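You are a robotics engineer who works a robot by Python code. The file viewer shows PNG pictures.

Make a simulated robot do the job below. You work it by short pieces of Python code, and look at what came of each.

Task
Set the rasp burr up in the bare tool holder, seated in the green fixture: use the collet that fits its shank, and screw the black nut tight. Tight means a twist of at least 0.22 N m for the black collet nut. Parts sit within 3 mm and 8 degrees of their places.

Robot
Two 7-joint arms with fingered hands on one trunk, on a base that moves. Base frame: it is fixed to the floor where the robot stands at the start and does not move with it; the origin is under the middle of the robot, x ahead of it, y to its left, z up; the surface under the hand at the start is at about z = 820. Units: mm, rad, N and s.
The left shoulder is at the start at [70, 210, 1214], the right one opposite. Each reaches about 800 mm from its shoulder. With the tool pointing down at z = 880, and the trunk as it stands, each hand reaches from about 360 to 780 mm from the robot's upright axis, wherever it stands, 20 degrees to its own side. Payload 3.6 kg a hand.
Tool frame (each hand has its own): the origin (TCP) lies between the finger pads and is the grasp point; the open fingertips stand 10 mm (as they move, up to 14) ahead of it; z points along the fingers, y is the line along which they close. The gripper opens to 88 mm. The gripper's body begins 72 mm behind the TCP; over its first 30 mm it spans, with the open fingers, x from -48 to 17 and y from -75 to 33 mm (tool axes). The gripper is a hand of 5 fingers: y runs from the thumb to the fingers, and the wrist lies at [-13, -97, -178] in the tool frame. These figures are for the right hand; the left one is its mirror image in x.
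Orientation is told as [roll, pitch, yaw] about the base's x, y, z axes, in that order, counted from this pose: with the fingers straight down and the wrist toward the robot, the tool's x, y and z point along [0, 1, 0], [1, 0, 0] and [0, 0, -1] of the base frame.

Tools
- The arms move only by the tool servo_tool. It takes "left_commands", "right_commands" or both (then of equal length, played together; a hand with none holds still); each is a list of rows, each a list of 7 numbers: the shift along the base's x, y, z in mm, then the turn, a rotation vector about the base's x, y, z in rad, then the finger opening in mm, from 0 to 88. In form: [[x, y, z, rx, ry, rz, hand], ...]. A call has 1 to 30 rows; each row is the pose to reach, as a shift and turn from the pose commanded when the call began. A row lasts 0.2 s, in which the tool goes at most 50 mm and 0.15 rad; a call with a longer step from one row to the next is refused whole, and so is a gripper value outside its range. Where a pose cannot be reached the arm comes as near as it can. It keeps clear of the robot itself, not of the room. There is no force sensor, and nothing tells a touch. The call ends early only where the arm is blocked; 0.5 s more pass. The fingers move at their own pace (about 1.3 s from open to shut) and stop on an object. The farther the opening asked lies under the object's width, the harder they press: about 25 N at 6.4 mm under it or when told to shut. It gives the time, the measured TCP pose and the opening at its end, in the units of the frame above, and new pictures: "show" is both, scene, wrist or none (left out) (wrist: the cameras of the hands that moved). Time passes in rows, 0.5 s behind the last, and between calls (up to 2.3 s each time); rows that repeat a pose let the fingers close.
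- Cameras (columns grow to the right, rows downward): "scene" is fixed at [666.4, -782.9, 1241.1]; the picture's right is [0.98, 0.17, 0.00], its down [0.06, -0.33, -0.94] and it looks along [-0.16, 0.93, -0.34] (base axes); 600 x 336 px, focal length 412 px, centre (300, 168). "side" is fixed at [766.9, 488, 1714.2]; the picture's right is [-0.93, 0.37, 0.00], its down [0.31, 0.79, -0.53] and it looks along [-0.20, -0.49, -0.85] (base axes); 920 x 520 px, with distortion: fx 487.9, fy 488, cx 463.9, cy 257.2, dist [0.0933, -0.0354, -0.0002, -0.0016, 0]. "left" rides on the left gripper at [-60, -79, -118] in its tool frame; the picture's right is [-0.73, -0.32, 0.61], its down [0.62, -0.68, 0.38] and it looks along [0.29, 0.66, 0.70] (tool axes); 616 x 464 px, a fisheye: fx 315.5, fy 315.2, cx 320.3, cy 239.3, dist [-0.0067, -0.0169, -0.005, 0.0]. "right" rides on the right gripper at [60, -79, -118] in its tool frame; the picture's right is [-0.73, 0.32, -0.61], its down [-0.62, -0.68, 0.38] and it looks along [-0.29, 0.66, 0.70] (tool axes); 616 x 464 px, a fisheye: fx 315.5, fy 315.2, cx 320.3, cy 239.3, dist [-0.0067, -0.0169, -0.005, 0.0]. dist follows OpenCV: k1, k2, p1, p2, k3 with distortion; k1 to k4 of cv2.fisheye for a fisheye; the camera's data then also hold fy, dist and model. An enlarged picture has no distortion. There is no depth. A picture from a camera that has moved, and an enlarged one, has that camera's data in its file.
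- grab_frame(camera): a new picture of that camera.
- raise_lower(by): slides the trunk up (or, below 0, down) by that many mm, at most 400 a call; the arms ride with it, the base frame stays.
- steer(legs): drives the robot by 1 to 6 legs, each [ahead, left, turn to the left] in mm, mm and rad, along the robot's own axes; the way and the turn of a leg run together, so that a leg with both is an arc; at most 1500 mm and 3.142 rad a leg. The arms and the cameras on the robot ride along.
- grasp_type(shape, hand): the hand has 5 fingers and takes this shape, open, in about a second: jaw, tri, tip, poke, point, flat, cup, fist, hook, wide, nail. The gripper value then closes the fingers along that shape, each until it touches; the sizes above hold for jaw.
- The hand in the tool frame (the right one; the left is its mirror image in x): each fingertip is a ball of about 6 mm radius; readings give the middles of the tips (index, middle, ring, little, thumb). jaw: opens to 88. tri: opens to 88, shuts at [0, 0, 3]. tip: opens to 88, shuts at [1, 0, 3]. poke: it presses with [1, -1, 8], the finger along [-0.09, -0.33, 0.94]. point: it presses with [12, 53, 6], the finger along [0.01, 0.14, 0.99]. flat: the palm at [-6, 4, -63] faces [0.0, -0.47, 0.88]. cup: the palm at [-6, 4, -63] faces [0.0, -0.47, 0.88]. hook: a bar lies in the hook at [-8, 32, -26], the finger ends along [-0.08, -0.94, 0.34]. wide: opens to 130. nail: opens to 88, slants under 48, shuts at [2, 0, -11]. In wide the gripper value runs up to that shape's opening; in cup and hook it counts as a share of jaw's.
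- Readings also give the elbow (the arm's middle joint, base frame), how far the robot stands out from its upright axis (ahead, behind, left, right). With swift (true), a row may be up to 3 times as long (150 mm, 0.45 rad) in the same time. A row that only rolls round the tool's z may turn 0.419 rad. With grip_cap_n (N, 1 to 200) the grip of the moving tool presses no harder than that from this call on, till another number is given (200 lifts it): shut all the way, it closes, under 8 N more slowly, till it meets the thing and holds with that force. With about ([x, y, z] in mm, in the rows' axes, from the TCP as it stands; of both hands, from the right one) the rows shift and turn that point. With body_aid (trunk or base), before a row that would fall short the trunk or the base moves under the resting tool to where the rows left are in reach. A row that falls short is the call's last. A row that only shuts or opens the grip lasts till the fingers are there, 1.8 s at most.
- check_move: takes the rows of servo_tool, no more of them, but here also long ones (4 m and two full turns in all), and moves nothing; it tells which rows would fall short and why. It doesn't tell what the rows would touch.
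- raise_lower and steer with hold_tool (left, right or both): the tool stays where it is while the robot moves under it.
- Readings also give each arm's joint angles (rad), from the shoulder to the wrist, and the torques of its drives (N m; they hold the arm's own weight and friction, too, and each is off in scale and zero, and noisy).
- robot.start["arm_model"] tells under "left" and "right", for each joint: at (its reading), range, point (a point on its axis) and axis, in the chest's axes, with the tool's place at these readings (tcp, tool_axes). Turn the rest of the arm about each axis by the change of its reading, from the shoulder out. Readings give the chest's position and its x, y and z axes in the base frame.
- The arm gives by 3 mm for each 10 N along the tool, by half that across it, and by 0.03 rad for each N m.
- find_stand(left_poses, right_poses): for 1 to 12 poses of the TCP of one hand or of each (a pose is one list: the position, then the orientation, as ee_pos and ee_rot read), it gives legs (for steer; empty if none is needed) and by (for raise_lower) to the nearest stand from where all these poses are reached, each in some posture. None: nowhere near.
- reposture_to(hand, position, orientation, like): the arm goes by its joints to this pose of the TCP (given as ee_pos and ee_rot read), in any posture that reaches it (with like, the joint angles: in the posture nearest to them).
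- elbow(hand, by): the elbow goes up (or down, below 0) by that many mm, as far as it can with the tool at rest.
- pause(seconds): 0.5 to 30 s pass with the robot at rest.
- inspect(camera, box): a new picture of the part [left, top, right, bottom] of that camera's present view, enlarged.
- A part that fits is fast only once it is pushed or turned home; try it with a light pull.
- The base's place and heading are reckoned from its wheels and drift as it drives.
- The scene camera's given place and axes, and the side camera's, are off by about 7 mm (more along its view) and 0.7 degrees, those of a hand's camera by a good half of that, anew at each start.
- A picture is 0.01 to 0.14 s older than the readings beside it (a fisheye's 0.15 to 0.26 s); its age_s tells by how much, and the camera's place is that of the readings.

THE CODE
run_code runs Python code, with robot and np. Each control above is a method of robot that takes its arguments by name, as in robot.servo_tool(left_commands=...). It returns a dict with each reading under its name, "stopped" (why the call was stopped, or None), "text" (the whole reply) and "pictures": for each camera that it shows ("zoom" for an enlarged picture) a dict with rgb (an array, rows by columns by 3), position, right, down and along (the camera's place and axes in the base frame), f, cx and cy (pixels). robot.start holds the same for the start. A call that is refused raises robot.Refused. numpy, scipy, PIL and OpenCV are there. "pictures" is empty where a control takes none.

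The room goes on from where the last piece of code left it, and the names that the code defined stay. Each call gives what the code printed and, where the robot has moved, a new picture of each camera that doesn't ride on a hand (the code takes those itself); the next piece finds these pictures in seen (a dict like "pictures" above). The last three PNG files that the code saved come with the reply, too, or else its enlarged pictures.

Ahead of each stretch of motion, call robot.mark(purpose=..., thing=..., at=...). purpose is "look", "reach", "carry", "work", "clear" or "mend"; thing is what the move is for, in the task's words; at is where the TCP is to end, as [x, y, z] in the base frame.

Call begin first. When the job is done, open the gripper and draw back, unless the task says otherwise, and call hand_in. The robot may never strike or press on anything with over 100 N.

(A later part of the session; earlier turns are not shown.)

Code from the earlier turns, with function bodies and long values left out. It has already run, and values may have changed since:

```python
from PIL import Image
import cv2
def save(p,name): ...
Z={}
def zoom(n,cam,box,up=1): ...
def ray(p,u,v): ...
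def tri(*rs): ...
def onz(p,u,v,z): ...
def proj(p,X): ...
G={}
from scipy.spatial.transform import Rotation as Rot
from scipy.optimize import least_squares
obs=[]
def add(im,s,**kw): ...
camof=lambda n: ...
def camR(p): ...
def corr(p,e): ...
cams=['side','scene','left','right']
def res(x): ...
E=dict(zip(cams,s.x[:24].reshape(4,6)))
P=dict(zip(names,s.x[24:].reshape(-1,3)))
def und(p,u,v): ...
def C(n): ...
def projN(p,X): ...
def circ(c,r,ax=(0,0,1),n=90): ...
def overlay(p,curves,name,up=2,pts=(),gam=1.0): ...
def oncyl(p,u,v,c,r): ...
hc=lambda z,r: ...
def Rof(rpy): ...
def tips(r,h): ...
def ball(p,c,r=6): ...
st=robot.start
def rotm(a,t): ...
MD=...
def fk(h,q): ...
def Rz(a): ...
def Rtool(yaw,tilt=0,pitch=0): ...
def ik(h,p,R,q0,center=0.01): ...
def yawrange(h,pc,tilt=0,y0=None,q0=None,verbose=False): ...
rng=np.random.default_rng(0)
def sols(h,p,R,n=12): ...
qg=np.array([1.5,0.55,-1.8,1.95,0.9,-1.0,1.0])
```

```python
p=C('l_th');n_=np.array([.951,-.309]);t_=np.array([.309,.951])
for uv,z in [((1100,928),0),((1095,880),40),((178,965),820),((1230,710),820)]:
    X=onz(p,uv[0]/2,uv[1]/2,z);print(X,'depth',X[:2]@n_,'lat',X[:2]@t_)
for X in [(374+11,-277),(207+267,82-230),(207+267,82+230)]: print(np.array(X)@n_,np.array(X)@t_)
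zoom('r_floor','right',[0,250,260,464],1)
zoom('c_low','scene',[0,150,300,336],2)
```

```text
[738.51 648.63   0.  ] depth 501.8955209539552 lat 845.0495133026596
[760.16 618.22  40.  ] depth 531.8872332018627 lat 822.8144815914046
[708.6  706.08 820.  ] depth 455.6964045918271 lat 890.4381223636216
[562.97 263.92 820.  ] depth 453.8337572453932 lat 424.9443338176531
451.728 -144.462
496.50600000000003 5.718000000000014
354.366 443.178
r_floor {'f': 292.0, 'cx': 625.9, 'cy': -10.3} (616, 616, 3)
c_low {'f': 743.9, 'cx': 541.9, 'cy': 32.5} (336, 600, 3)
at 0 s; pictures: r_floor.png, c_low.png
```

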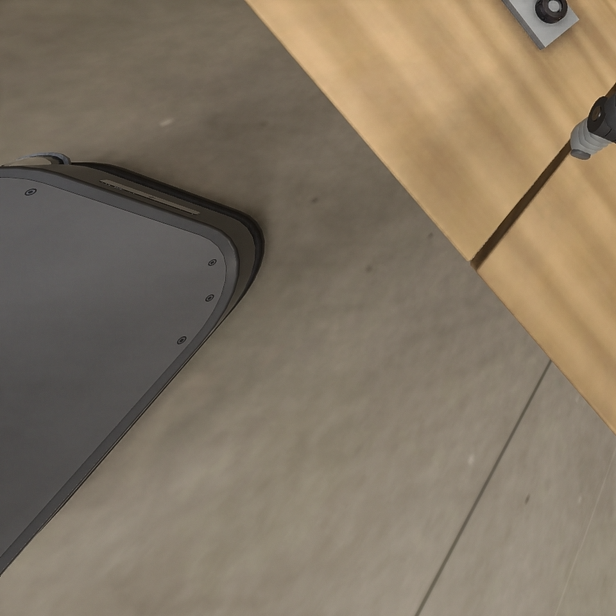

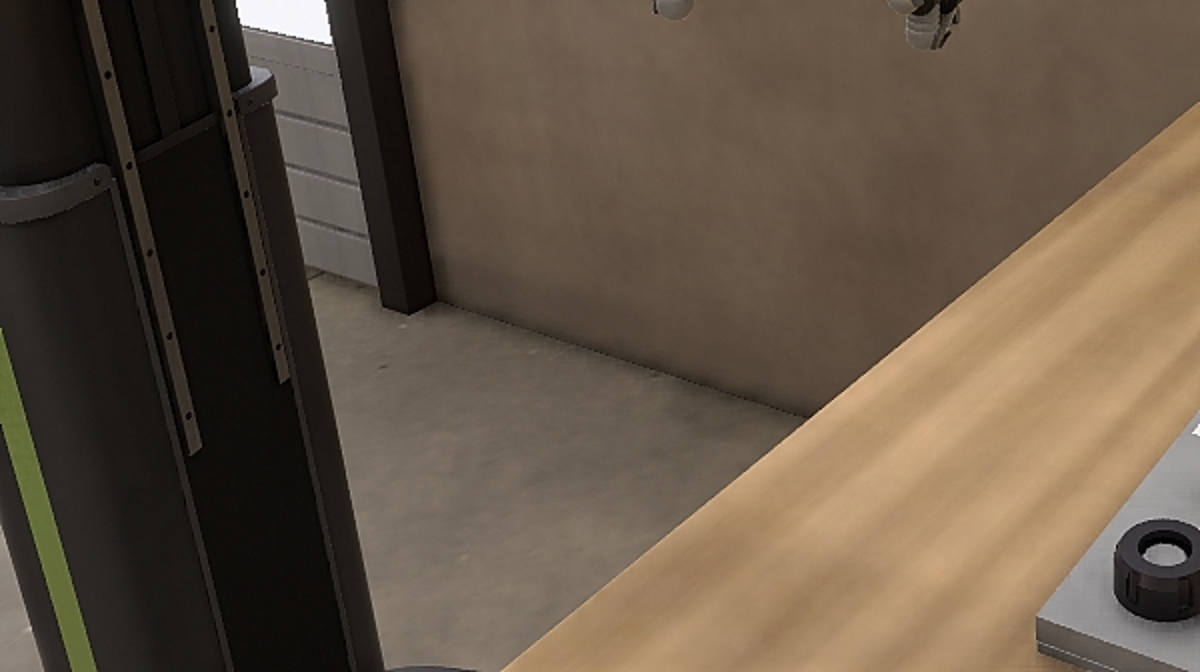

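```python
LOG=[]
def rep(r,hs=('left','right')):
    global last
    last=r;LOG.append({k:v for k,v in r.items() if k not in('pictures','text')})
    print('stopped',r['stopped'],'t',r['clock'],'base',r.get('robot x, y, heading'),'chest',r.get('chest position'))
    for h in hs:
        print(h,r[h+'_ee_pos'],r[h+'_ee_rot'],'w',r[h+'_grip_width'],'q',r[h+'_joint angles'],'\n   tq',r[h+'_joint torques'],'tips',r[h+'_fingertips'])
robot.mark(purpose='reach',thing='bare tool holder',at=[723,320,1095])
r=robot.steer(legs=[[205,85,0]]);rep(r);print(r['text'])
```

```text
stopped None t 2.6 base [210.6, 86.0, 0.002] chest [211.7, 85.2, 1213.3]
left [726.0, 320.9, 1094.8] [0.0, 0.003, 0.002] w 87.6 q [1.503, 1.087, -1.29, 2.072, 1.115, -1.412, 0.976] 
   tq [6.58, -0.42, 6.67, 0.01, -0.46, 0.41, -0.01] tips [[-4.7, 48.8, 1.9], [8.6, 50.7, 3.6], [23.0, 50.0, 0.2], [36.3, 48.4, -15.9], [0.1, -49.7, 1.6]]
right [695.4, -204.7, 1082.3] [-0.002, 0.002, 0.004] w 87.6 q [-0.339, 2.281, 0.183, 2.162, 1.372, -0.613, 1.133] 
   tq [6.22, 5.35, 3.4, -3.01, -0.28, 0.24, -0.13] tips [[5.1, 49.4, 2.6], [-9.0, 51.1, 2.4], [-22.9, 49.9, -0.7], [-35.6, 47.0, -15.8], [0.5, -50.0, 1.2]]
clock: 2.6
left_ee_pos: [726.0, 320.9, 1094.8]
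left_ee_rot: [0.0, 0.003, 0.002]
left_grip_width: 87.6
left_shape: jaw
left_fingertips: [[-4.7, 48.8, 1.9], [8.6, 50.7, 3.6], [23.0, 50.0, 0.2], [36.3, 48.4, -15.9], [0.1, -49.7, 1.6]]
left_joint angles: [1.503, 1.087, -1.29, 2.072, 1.115, -1.412, 0.976]
left_joint torques: [6.58, -0.42, 6.67, 0.01, -0.46, 0.41, -0.01]
left_elbow: [448.5, 556.6, 1208.6]
right_ee_pos: [695.4, -204.7, 1082.3]
right_ee_rot: [-0.002, 0.002, 0.004]
right_grip_width: 87.6
right_shape: jaw
right_fingertips: [[5.1, 49.4, 2.6], [-9.0, 51.1, 2.4], [-22.9, 49.9, -0.7], [-35.6, 47.0, -15.8], [0.5, -50.0, 1.2]]
right_joint angles: [-0.339, 2.281, 0.183, 2.162, 1.372, -0.613, 1.133]
right_joint torques: [6.22, 5.35, 3.4, -3.01, -0.28, 0.24, -0.13]
right_elbow: [376.5, -352.0, 1398.5]
trunk travel left (down, up): [-750.0, 190.0]
robot x, y, heading: [210.6, 86.0, 0.002]
stands out: [581.0, 267.0, 538.0, 518.0]
chest position: [211.7, 85.2, 1213.3]
chest axes: [[1.0, 0.0024, -0.0017], [-0.0024, 1.0, 0.0002], [0.0017, -0.0002, 1.0]]
at 3 s; pictures: scene, side
```

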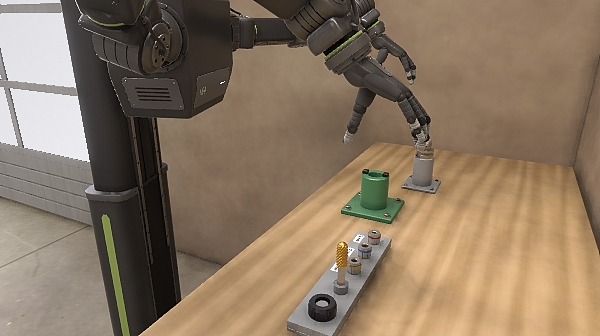

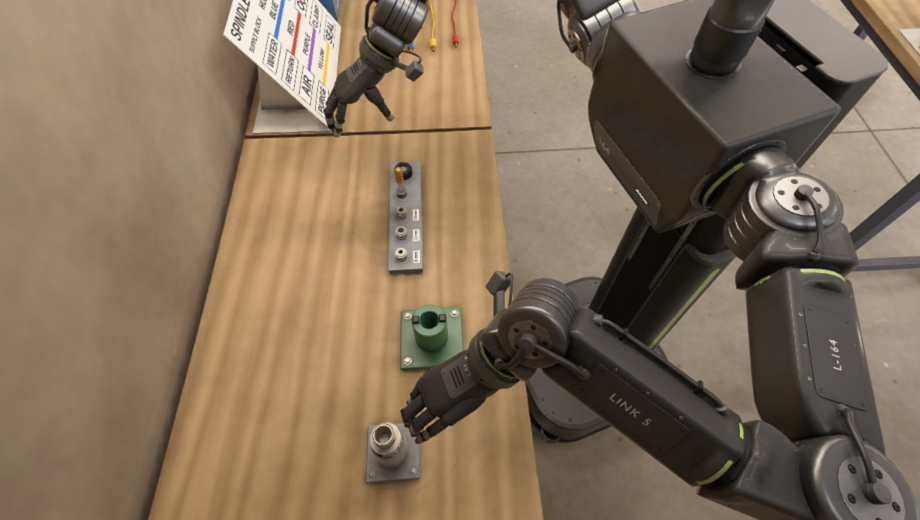

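```python
def projraw(p,X):
    d=(np.atleast_2d(X)-p['position'])@camR(p)
    K=np.array([[p['f'],0,p['cx']],[0,p.get('fy',p['f']),p['cy']],[0,0,1.]])
    if p.get('model')=='fisheye':
        rr=np.hypot(d[:,0],d[:,1]);th=np.arctan2(rr,d[:,2]);k=p['dist'];td=th*(1+k[0]*th**2+k[1]*th**4+k[2]*th**6+k[3]*th**8)
        return np.c_[K[0,2]+K[0,0]*td*d[:,0]/rr,K[1,2]+K[1,1]*td*d[:,1]/rr]
    if p.get('dist') is not None: return cv2.projectPoints(d,np.zeros(3),np.zeros(3),K,np.array(p['dist'],float))[0][:,0]
    return projN(p,X)
POSE={}
def look(n,cam,X,rad,up=2,sv=True):
    g=robot.grab_frame(camera=cam)['pictures'][cam];G[cam]=g
    p=corr(g,E[cam]);uv=projraw(p,ball(p,X,rad));h,w=g['rgb'].shape[:2]
    box=[max(0,int(uv[:,0].min())),max(0,int(uv[:,1].min())),min(w,int(uv[:,0].max())+1),min(h,int(uv[:,1].max())+1)]
    Z[n]=robot.inspect(camera=cam,box=box)['pictures']['zoom'];POSE[n]=last
    if sv:
        Image.fromarray(cv2.resize(np.ascontiguousarray(Z[n]['rgb']),None,fx=up,fy=up,interpolation=cv2.INTER_CUBIC)).save(n+'.png')
    return Z[n]
look('l1_fix','left',P['fix']-[0,0,45],85)
look('r1_rack','right',P['c10']-[8,25,0],165)
save(G['left'],'o1.png')
```

```text
at 3 s; pictures: l1_fix.png, r1_rack.png, o1.png
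```

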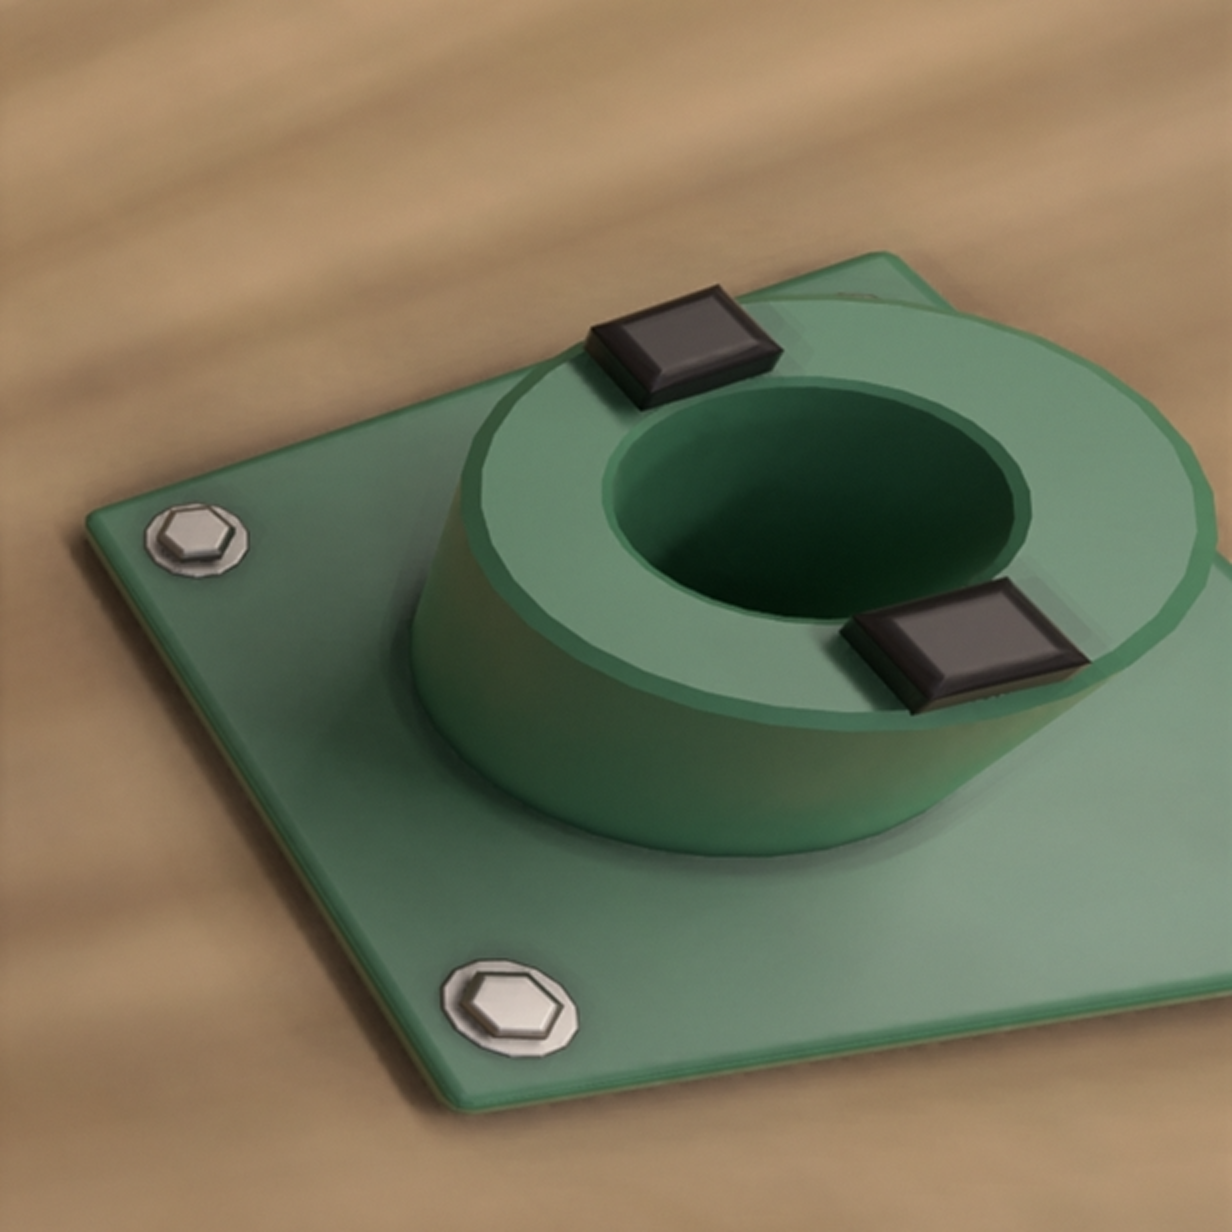

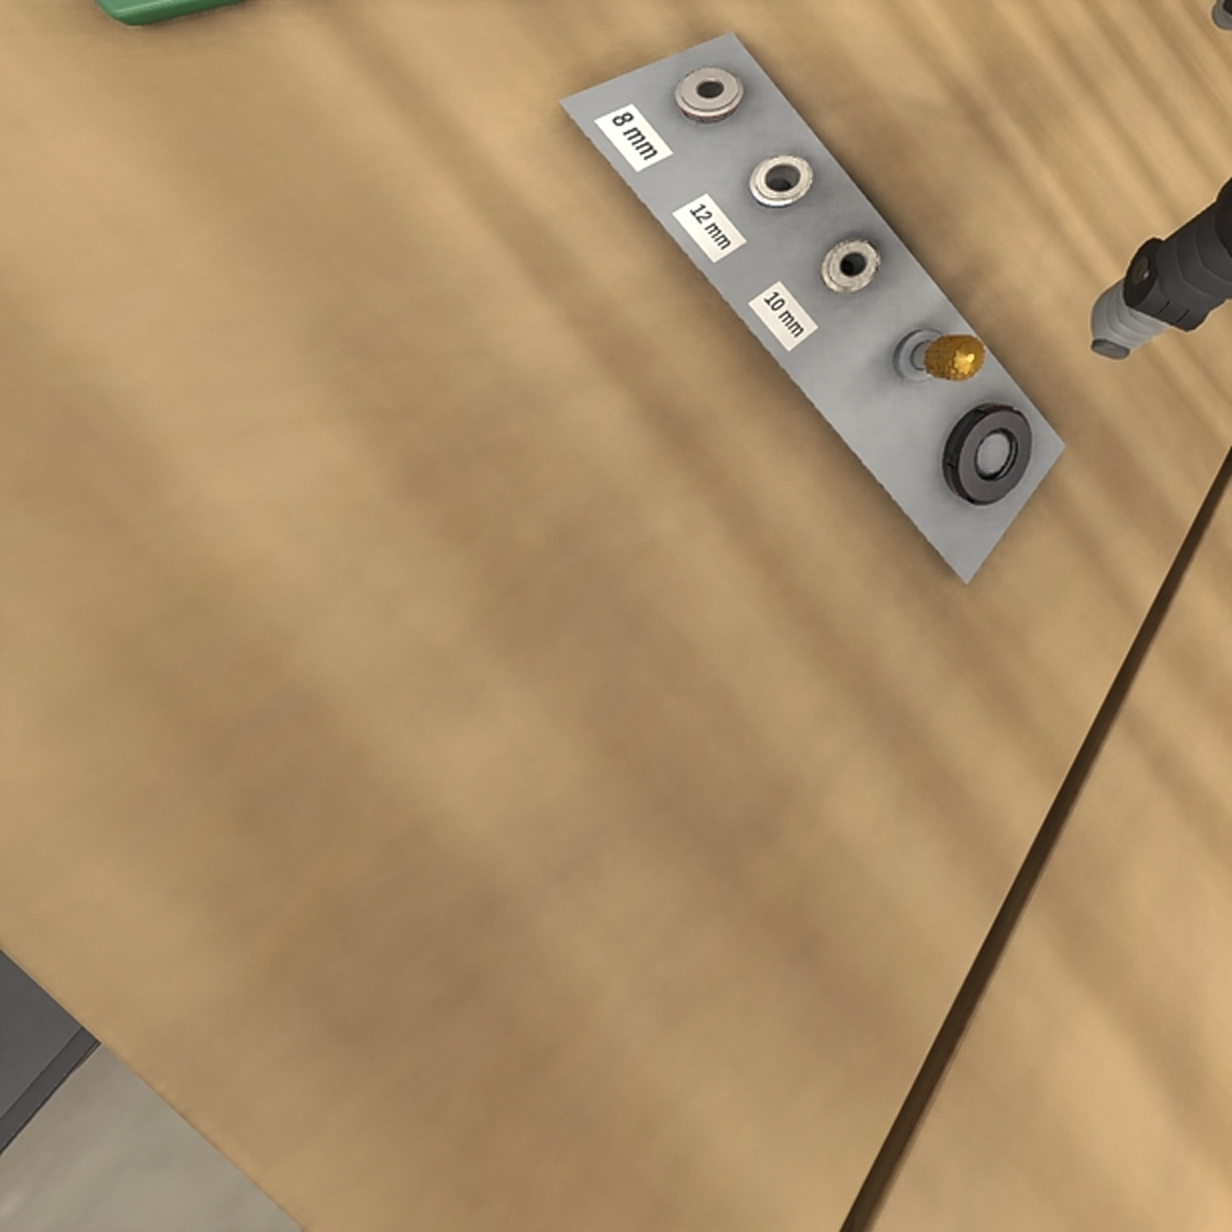

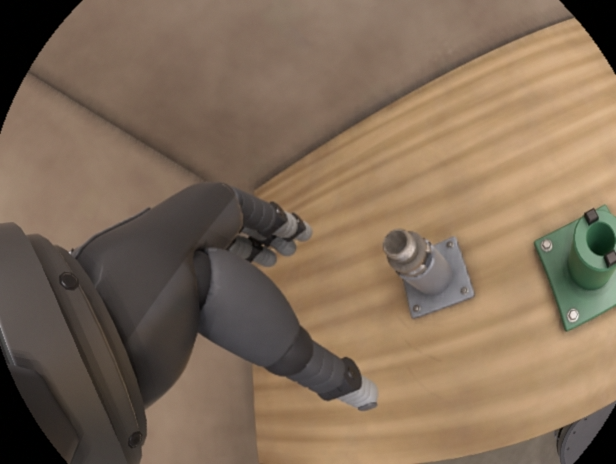

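```python
look('l1_hold','left',P['hold']-[0,0,70],70)
look('r1_a','right',P['c12']+[0,25,-15],70)
look('r1_b','right',P['nut']+[5,20,0],65)
```

```text
at 3 s; pictures: l1_hold.png, r1_a.png, r1_b.png
```

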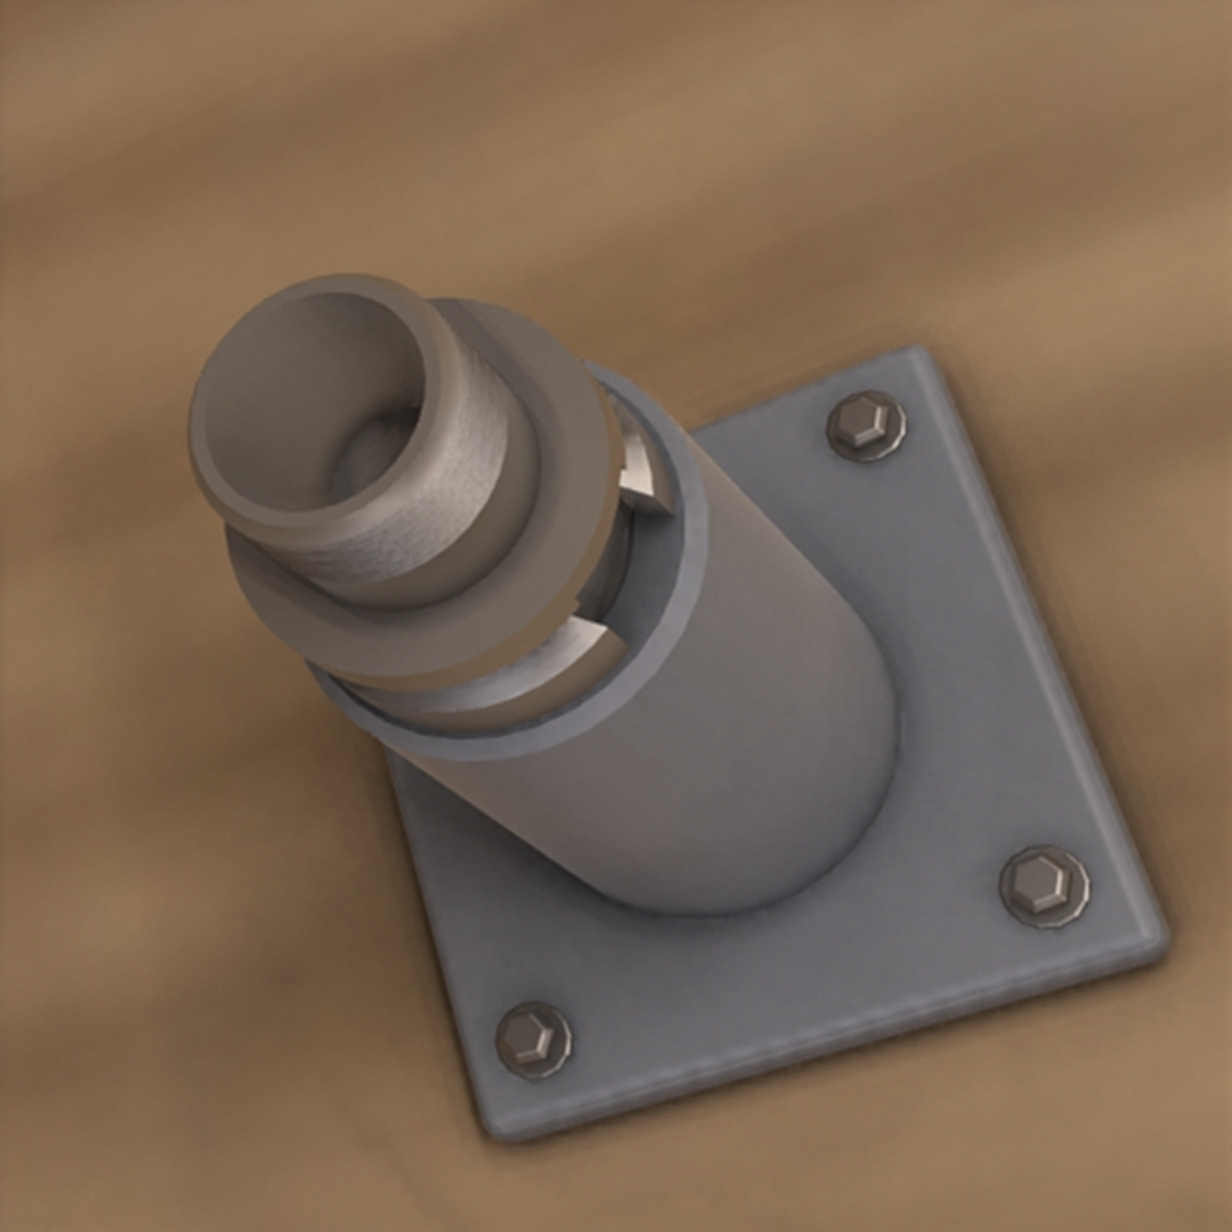

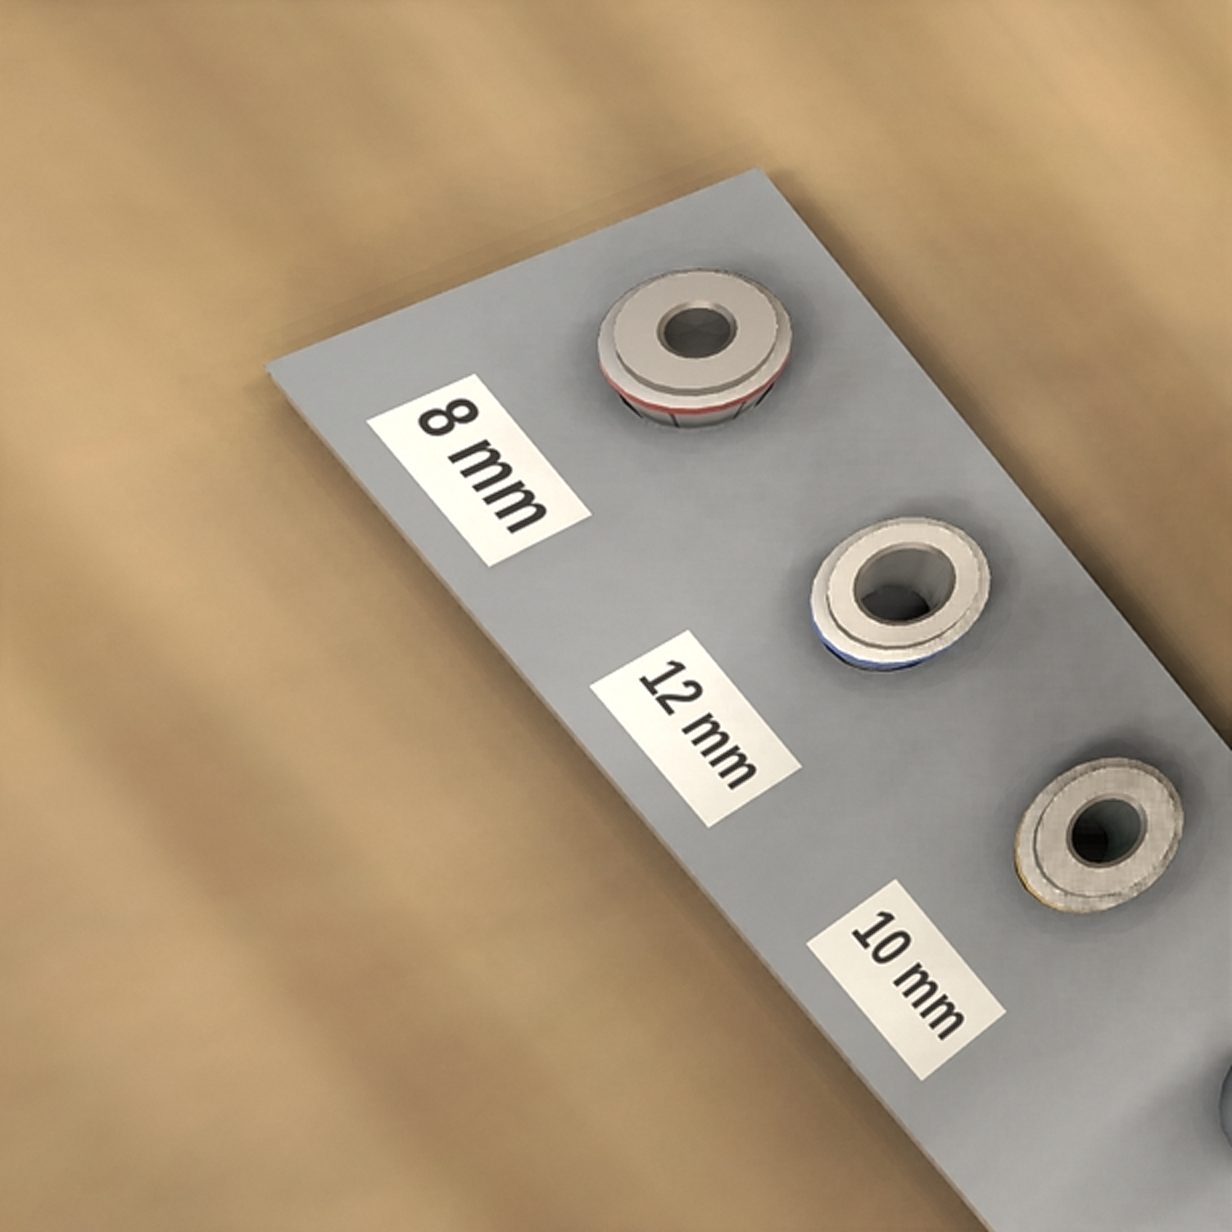

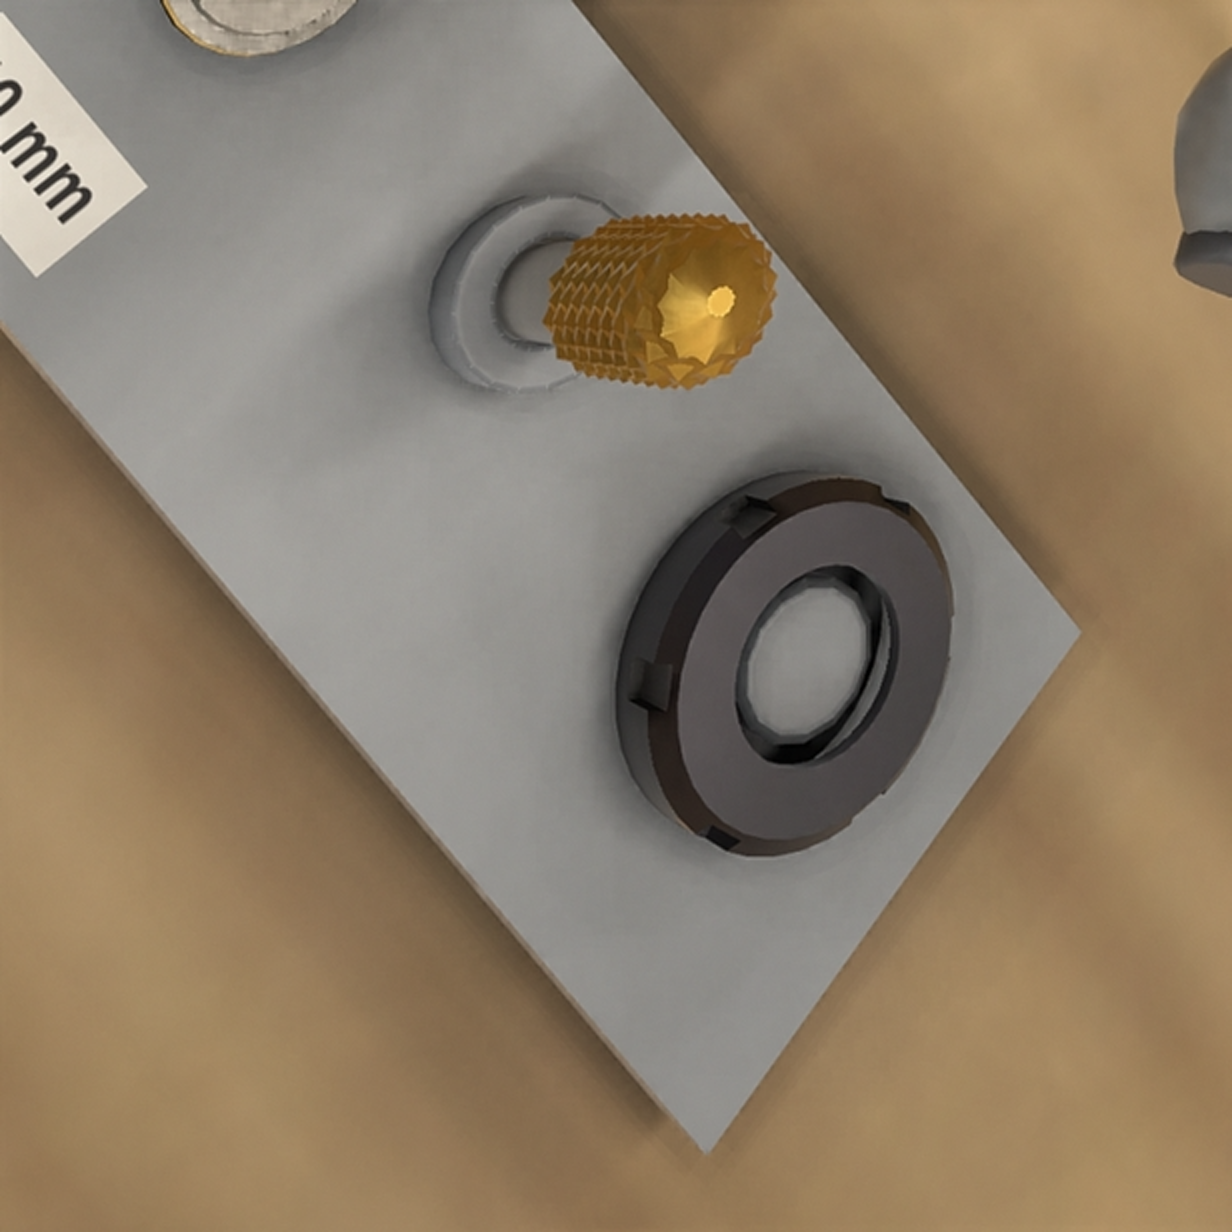

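```python
add('l1_fix',2,b3=(196,531),b4=(514,1005),keyF=(686,338),keyN=(968,638),fix=(812,496))
add('l1_hold',2,hold=(316,402),h3=(861,419),h1=(1038,881),h4=(524,1036))
add('r1_a',2,rackA=(759,168),rackB=(267,364),c8=(697,330),c12=(905,583),c10=(1107,831))
add('r1_b',2,rackD=(1082,633),rackC=(708,1154),nut=(818,665),tip=(721,301))
for n in Z:
    if n not in POSE: POSE[n]=st
tobs=[]
def addt(im,s,h,i,u,v,sig=0.8): tobs.append((im,h,i,(u+.5)/s-.5,(v+.5)/s-.5,sig))
for i,uv in [(0,(657,205)),(1,(582,273)),(2,(493,324)),(4,(955,1015))]: addt('l_th',2,'left',i,*uv)
for i,uv in [(0,(580,186)),(1,(652,253)),(2,(741,304)),(4,(298,985))]: addt('r_th',2,'right',i,*uv)
addt('c_rh',3,'right',4,593,813);addt('c_rh',3,'right',2,1146,877);addt('c_rh',3,'left',4,1399,277);addt('s_rh',1,'right',4,528,341);addt('s_rh',1,'right',0,269,417)
DV={}
def vkey(im,h=None): return (h or camof(im),POSE[im]['clock'])
def BA(verbose=True):
    global E,P,DV,DR
    names=sorted({o[1] for o in obs})
    for n in names:
        if n not in P: P[n]=tri(*[ray(C(o[0]),o[2],o[3]) for o in obs if o[1]==n])[0]
    ims=sorted({o[0] for o in obs}|{o[0] for o in tobs})
    vk=sorted({vkey(im) for im in ims if im[0] in'lr'}|{vkey(o[0],o[1]) for o in tobs})
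    def unpack(x):
        return dict(zip(cams,x[:24].reshape(4,6))),x[24:27],dict(zip(vk,x[27:27+6*len(vk)].reshape(-1,6))),dict(zip(names,x[27+6*len(vk):].reshape(-1,3)))
    def xf(im,h,dv,dr):
        c=np.array(POSE[im][h+'_ee_pos']);d=dv[vkey(im,h)];R=Rot.from_rotvec(d[3:]).as_matrix();t=c+d[:3]-R@c
        if POSE[im]['clock']<1: R2=Rz(dr[2]);R=R2@R;t=R2@t+[dr[0],dr[1],0]
        return R,t
    def res(x):
        E,dr,dv,P=unpack(x);r=[];CC={}
        for im in ims:
            p=corr(Z[im],E[camof(im)])
            if im[0] in'lr':
                R,t=xf(im,camof(im),dv,dr);p['position']=R@p['position']+t
                for k in('right','down','along'):p[k]=R@p[k]
            CC[im]=p
        def e(p,X,u,v):
            o,d=ray(p,u,v);w=X-o;w=w-d*(w@d);a=np.cross(d,p['down']);a/=np.linalg.norm(a);return [w@a,w@np.cross(d,a)]
        for im,n,u,v in obs: r+=list(np.array(e(CC[im],P[n],u,v))/0.25)
        for im,h,i,u,v,sg in tobs:
            R,t=xf(im,h,dv,dr);r+=list(np.array(e(CC[im],R@tips(POSE[im],h)[i]+t,u,v))/sg)
        for c in cams:
            s=1 if c in('side','scene') else .55
            r+=list(E[c][:3]/(np.array([4,4,7])*s))+list(E[c][3:]/(0.008*s))
        r+=list(dr/[3,3,0.005])
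        for k in vk: r+=list(dv[k]/[.4,.4,.4,.002,.002,.002])
        for g in (['c8','c10','c12'],['rackA','rackB','rackC','rackD'],['b1','b2','b3','b4'],['h1','h2','h3','h4'],['keyF','keyN']):
            z=np.array([P[k][2] for k in g]);r+=list((z-z.mean())/0.1)
        r.append((P['b1'][2]-P['rackA'][2]+0.2)/0.3)
        return np.array(r)
    x0=np.r_[np.concatenate([E[c] for c in cams]),DR,np.concatenate([DV.get(k,np.zeros(6)) for k in vk]),np.concatenate([P[n] for n in names])]
    s=least_squares(res,x0,loss='soft_l1',x_scale='jac',max_nfev=15)
    E,DR,DV,Pn=unpack(s.x);P.update(Pn)
    cov=np.linalg.inv(s.jac.T@s.jac);sd=unpack(np.sqrt(np.diag(cov)))
    if verbose:
        for c in cams: print(c,E[c][:3],np.degrees(E[c][3:]),'sd',sd[0][c][:3])
        print('drift',DR[:2],np.degrees(DR[2]))
        for k in vk: print(k,DV[k][:3],np.degrees(DV[k][3:]))
        for n in ['hold','fix','keyF','keyN','c12','tip','nut','rackA']: print(n,P[n],sd[3][n])
        rr=s.fun[:2*len(obs)].reshape(-1,2)*.25;print('rms',np.sqrt(np.mean(rr**2)),[(obs[i][:2],rr[i]) for i in np.where(np.abs(rr).max(1)>0.55)[0]])
        print('tips',[(o[0],o[2],(s.fun[2*len(obs)+2*i:][:2]*o[5]).round(1)) for i,o in enumerate(tobs)])
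def C(n):
    p=corr(Z[n],E[camof(n)])
    if n[0] in'lr':
        h=camof(n);c=np.array(POSE[n][h+'_ee_pos']);d=DV.get(vkey(n),np.zeros(6));R=Rot.from_rotvec(d[3:]).as_matrix();t=c+d[:3]-R@c
        if POSE[n]['clock']<1: R2=Rz(DR[2]);R=R2@R;t=R2@t+[DR[0],DR[1],0]
        p['position']=R@p['position']+t
        for k in('right','down','along'):p[k]=R@p[k]
    return p
DR=np.zeros(3)
import time;t0=time.time();BA();print(time.time()-t0)
```

```text
side [-0.3   1.78 -3.29] [-0.25 -0.33 -0.18] sd [1.88 1.78 2.08]
scene [ 4.81 -3.97  1.6 ] [-0.1   0.41  0.28] sd [1.66 1.23 2.31]
left [ 2.05  0.29 -2.64] [0.28 0.03 0.56] sd [0.73 0.77 0.83]
right [-2.42 -0.04 -5.92] [ 0.09 -0.25  0.06] sd [0.77 0.63 0.96]
drift [-0.42 -0.12] 0.14101325882917426
('left', 0.0) [-0.13  0.01 -0.38] [ 0.04 -0.09 -0.11]
('left', 2.6) [ 0.07 -0.08  0.56] [-0.01  0.04  0.02]
('right', 0.0) [ 0.12 -0.01  0.07] [0.04 0.03 0.02]
('right', 2.6) [-0.1   0.05 -0.15] [-0.01 -0.04 -0.  ]
hold [823.67 294.22 949.37] [1.03 0.98 0.9 ]
fix [694.99 125.04 907.56] [0.76 0.77 0.86]
keyF [717.89 118.07 915.35] [0.78 0.78 0.84]
keyN [672.51 132.71 915.37] [0.76 0.79 0.83]
c12 [ 678.34 -115.55  859.52] [0.75 0.71 0.9 ]
tip [ 642.91 -224.66  925.5 ] [0.78 0.8  0.76]
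nut [ 620.1  -282.63  857.69] [0.88 0.9  0.93]
rackA [730.06 -43.05 837.25] [0.8  0.73 0.96]
rms 0.1826304707339984 [(('s_rack', 'c10'), array([-0.71, -0.15]))]
tips [('l_th', 0, array([ 0.6, -0.5])), ('l_th', 1, array([-0.6,  0.7])), ('l_th', 2, array([-0.6, -0.7])), ('l_th', 4, array([0.9, 0.6])), ('r_th', 0, array([ 0.2, -0.3])), ('r_th', 1, array([-0.8,  1.1])), ('r_th', 2, array([-0.2, -0.2])), ('r_th', 4, array([-0.1,  1.1])), ('c_rh', 4, array([ 0.2, -0.1])), ('c_rh', 2, array([ 0.4, -0. ])), ('c_rh', 4, array([ 0.2, -0. ])), ('s_rh', 4, array([-0.3,  0.5])), ('s_rh', 0, array([-0.5, -0.8]))]
9.231593132019043
at 3 s; pictures: none, as the robot has not moved
```

```python
from scipy.spatial.transform import Slerp
from scipy.interpolate import PchipInterpolator
def meas(h,r=None):
    r=r or last;return np.array(r[h+'_ee_pos']),Rof(r[h+'_ee_rot'])
cmd={h:[*meas(h),88.] for h in('left','right')}
def ease(n):
    t=np.arange(1,n+1)/n;return 0.35*t+0.65*(3*t**2-2*t**3)
def path(h,wps,v=38,wv=0.125,n=None,start=None):
    """smooth path through waypoints (p,R,w) from the commanded pose"""
    W=[tuple(start or cmd[h])]+[(np.array(p,float),R,w) for p,R,w in wps]
    seg=[max(np.linalg.norm(b[0]-a[0])/v,Rot.from_matrix(b[1]@a[1].T).magnitude()/wv,abs(b[2]-a[2])/14,1e-3) for a,b in zip(W,W[1:])]
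    s=np.r_[0,np.cumsum(seg)];n=n or max(1,int(np.ceil(s[-1]*1.3)))
    fp=PchipInterpolator(s,[w[0] for w in W]) if len(W)>2 else (lambda x:W[0][0]+(W[1][0]-W[0][0])*x/s[-1])
    sl=Slerp(s,Rot.from_matrix([w[1] for w in W]))
    return [(np.array(fp(x)),sl(min(x,s[-1])).as_matrix(),float(np.interp(x,s,[w[2] for w in W]))) for x in ease(n)*s[-1]]
def rows(h,pa):
    p0,R0_,_=cmd[h];return [[*map(float,p-p0),*map(float,Rot.from_matrix(R@R0_.T).as_rotvec()),float(w)] for p,R,w in pa]
def play(left=None,right=None,quiet=False,**kw):
    PA={h:list(pa) for h,pa in(('left',left),('right',right)) if pa}
    n=max(map(len,PA.values()))
    for h in PA: PA[h]+=[PA[h][-1]]*(n-len(PA[h]))
    r=robot.servo_tool(**{h+'_commands':rows(h,pa) for h,pa in PA.items()},**kw)
    for h in PA: cmd[h]=list(PA[h][-1])
    rep(r,() if quiet else tuple(PA))
    for h in PA:
        p,R=meas(h);print('  err',h,p-cmd[h][0],np.degrees(Rot.from_matrix(R@cmd[h][1].T).as_rotvec()),'w',r[h+'_grip_width'])
    if r['stopped']: print(r['text'])
    return r
def chk(h,pa): print(robot.check_move(**{h+'_commands':rows(h,pa)})['text'])
H=P['hold']
tgt=np.array([H[0],H[1]-1.7,978])
robot.mark(purpose='reach',thing='bare tool holder',at=[float(H[0]),float(H[1]-1.7),945])
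rep(robot.grasp_type(shape='tri',hand='left'),('left',))
pa=path('left',[(tgt+[-12,3,30],Rtool(0),64),(tgt,Rtool(0),54)])
chk('left',pa)
play(left=pa)
look('l2_hold','left',H-[0,0,40],75)
```

```text
stopped None t 3.5 base [210.5, 86.0, 0.002] chest [213.5, 86.8, 1214.4]
left [727.8, 322.0, 1094.3] [0.0, 0.001, 0.002] w 86.2 q [1.503, 1.086, -1.29, 2.072, 1.115, -1.412, 0.976] 
   tq [6.89, -0.11, 6.94, 0.29, -0.4, 0.31, 0.02] tips [[-6.9, 48.7, 2.1], [6.7, 49.8, 2.9], [20.5, -6.2, -41.7], [30.8, -6.8, -46.8], [0.1, -49.7, 1.6]]
every row is in reach
left fingertips at the last pose, as now bent (base frame): [[873.0, 286.0, 977.0], [874.0, 300.0, 976.0], [818.0, 314.0, 1020.0], [817.0, 324.0, 1025.0], [774.0, 293.0, 977.0]]
stopped None t 6.0 base [210.6, 86.0, 0.002] chest [213.8, 86.5, 1214.7]
left [826.3, 291.7, 977.2] [0.0, 0.001, 0.002] w 54.1 q [1.443, 0.812, -1.569, 1.639, 0.948, -1.08, 0.988] 
   tq [8.88, 0.65, 7.4, 0.85, -0.4, 0.25, 0.03] tips [[-6.8, 31.8, 4.4], [7.1, 33.4, 2.7], [20.2, -6.4, -46.0], [31.1, -6.4, -52.9], [0.1, -33.0, 2.9]]
  err left [ 2.63 -0.82 -0.8 ] [-0.    0.06  0.11] w 54.1
at 6 s; pictures: scene, side, l2_hold.png
```

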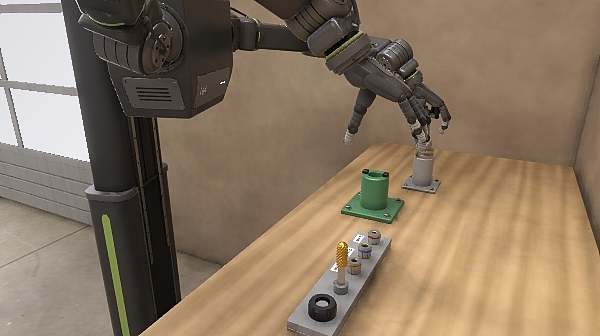

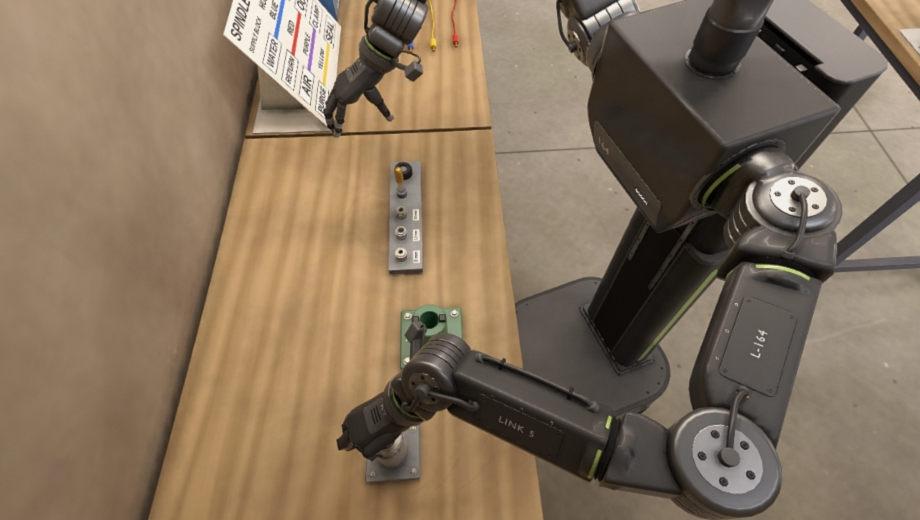

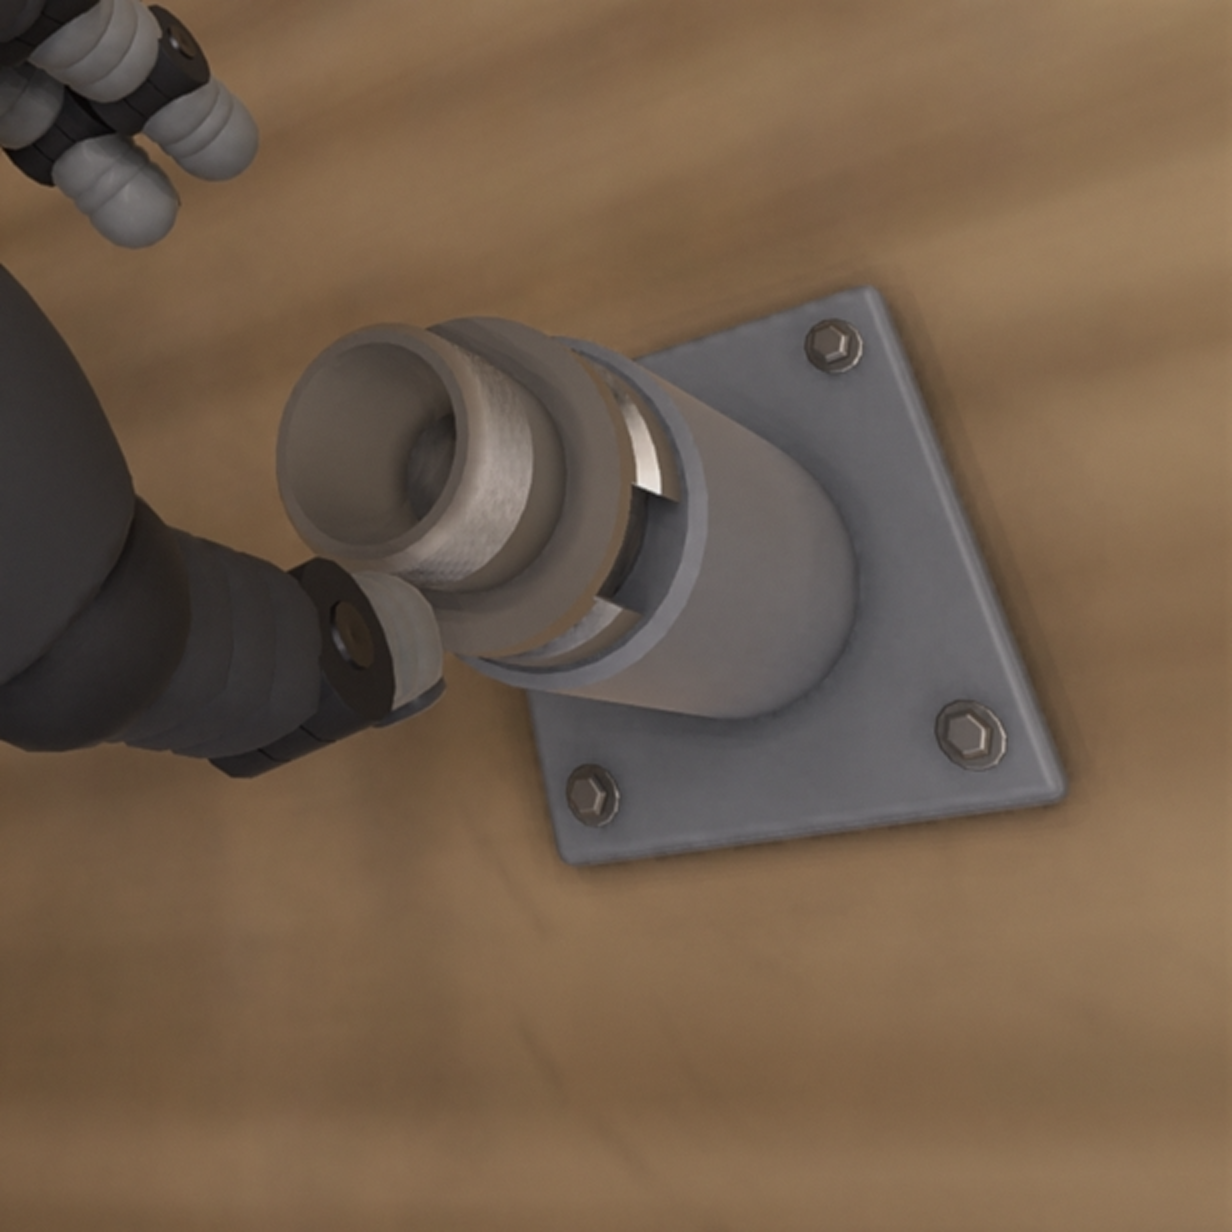

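```python
add('l2_hold',2,hold=(372,444),h3=(828,342),h1=(967,732),h4=(586,796))
addt('l2_hold',2,'left',0,218,140,0.5);addt('l2_hold',2,'left',1,135,204,0.5)
BA()
for n in ['l1_fix','l1_hold','l2_hold']:
    p,R=meas('left',POSE[n]);print(n,(Z[n]['position']-p)@R)
```

```text
side [-0.1   0.99 -3.91] [-0.29 -0.34 -0.21] sd [1.85 1.73 1.7 ]
scene [ 5.23 -4.08  1.22] [-0.12  0.39  0.27] sd [1.58 1.23 2.23]
left [ 1.97 -0.86 -3.12] [0.12 0.07 0.68] sd [0.55 0.56 0.79]
right [-2.38  0.04 -5.66] [ 0.1  -0.27  0.06] sd [0.77 0.62 0.96]
drift [-0.38 -0.3 ] 0.1595882436517575
('left', 0.0) [-0.11  0.05 -0.58] [ 0.04 -0.15 -0.07]
('left', 2.6) [0.13 0.07 0.31] [ 0.03 -0.02  0.07]
('left', 6.0) [-0.07 -0.17  0.19] [-0.04  0.23 -0.04]
('right', 0.0) [ 0.1  -0.06  0.04] [0.04 0.04 0.01]
('right', 2.6) [-0.09  0.06 -0.17] [-0.   -0.04  0.01]
hold [823.6  294.34 949.03] [0.78 0.68 0.84]
fix [694.98 124.98 907.3 ] [0.61 0.62 0.81]
keyF [717.89 118.02 915.12] [0.63 0.62 0.8 ]
keyN [672.51 132.6  915.14] [0.61 0.65 0.79]
c12 [ 678.47 -115.59  859.26] [0.7  0.65 0.85]
tip [ 643.08 -224.74  925.32] [0.76 0.77 0.73]
nut [ 620.3  -282.7   857.43] [0.86 0.87 0.88]
rackA [730.19 -43.03 836.94] [0.71 0.63 0.9 ]
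rms 0.18478807986235712 [(('s_rack', 'c10'), array([-0.72, -0.15]))]
tips [('l_th', 0, array([ 0.7, -1.2])), ('l_th', 1, array([-0.6,  0. ])), ('l_th', 2, array([-0.6, -1.3])), ('l_th', 4, array([0.9, 0.2])), ('r_th', 0, array([ 0.1, -0.2])), ('r_th', 1, array([-0.8,  1.1])), ('r_th', 2, array([-0.2, -0.2])), ('r_th', 4, array([-0.,  1.])), ('c_rh', 4, array([ 0.2, -0. ])), ('c_rh', 2, array([0.4, 0. ])), ('c_rh', 4, array([ 0.1, -0. ])), ('s_rh', 4, array([-0.3,  0.5])), ('s_rh', 0, array([-0.6, -0.8])), ('l2_hold', 0, array([-0.3,  0. ])), ('l2_hold', 1, array([0.2, 1.6]))]
l1_fix [ -60.84  -78.28 -117.87]
l1_hold [ -60.84  -78.28 -117.87]
l2_hold [ -60.14  -78.04 -118.22]
at 6 s; pictures: none, as the robot has not moved
```

```python
cmd['left'][0]=cmd['left'][0]+[2.2,-0.4,-0.7]
H=P['hold'].copy()
tgt=np.array([H[0],H[1],943.5])
pa=path('left',[(tgt,Rtool(0),44)],v=12)
pa+=[(tgt,Rtool(0),0)]
play(left=pa)
look('l3_hold','left',H-[0,0,30],60)
look('c3_hold','scene',H-[0,0,5],55)
```

```text
stopped None t 8.7 base [210.5, 86.0, 0.002] chest [213.9, 86.4, 1214.7]
left [822.7, 294.2, 944.8] [0.0, 0.001, 0.001] w 23.1 q [1.377, 0.81, -1.58, 1.628, 0.883, -1.028, 1.019] 
   tq [9.03, 1.28, 7.23, 0.51, -0.34, 0.13, -0.04] tips [[-6.7, 17.9, 3.3], [8.0, 19.2, 2.5], [21.4, -6.1, -50.0], [29.4, -7.2, -54.6], [-1.5, -18.1, 2.6]]
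  err left [-0.9  -0.14  1.3 ] [-0.    0.06  0.06] w 23.1
at 9 s; pictures: scene, side, l3_hold.png, c3_hold.png
```

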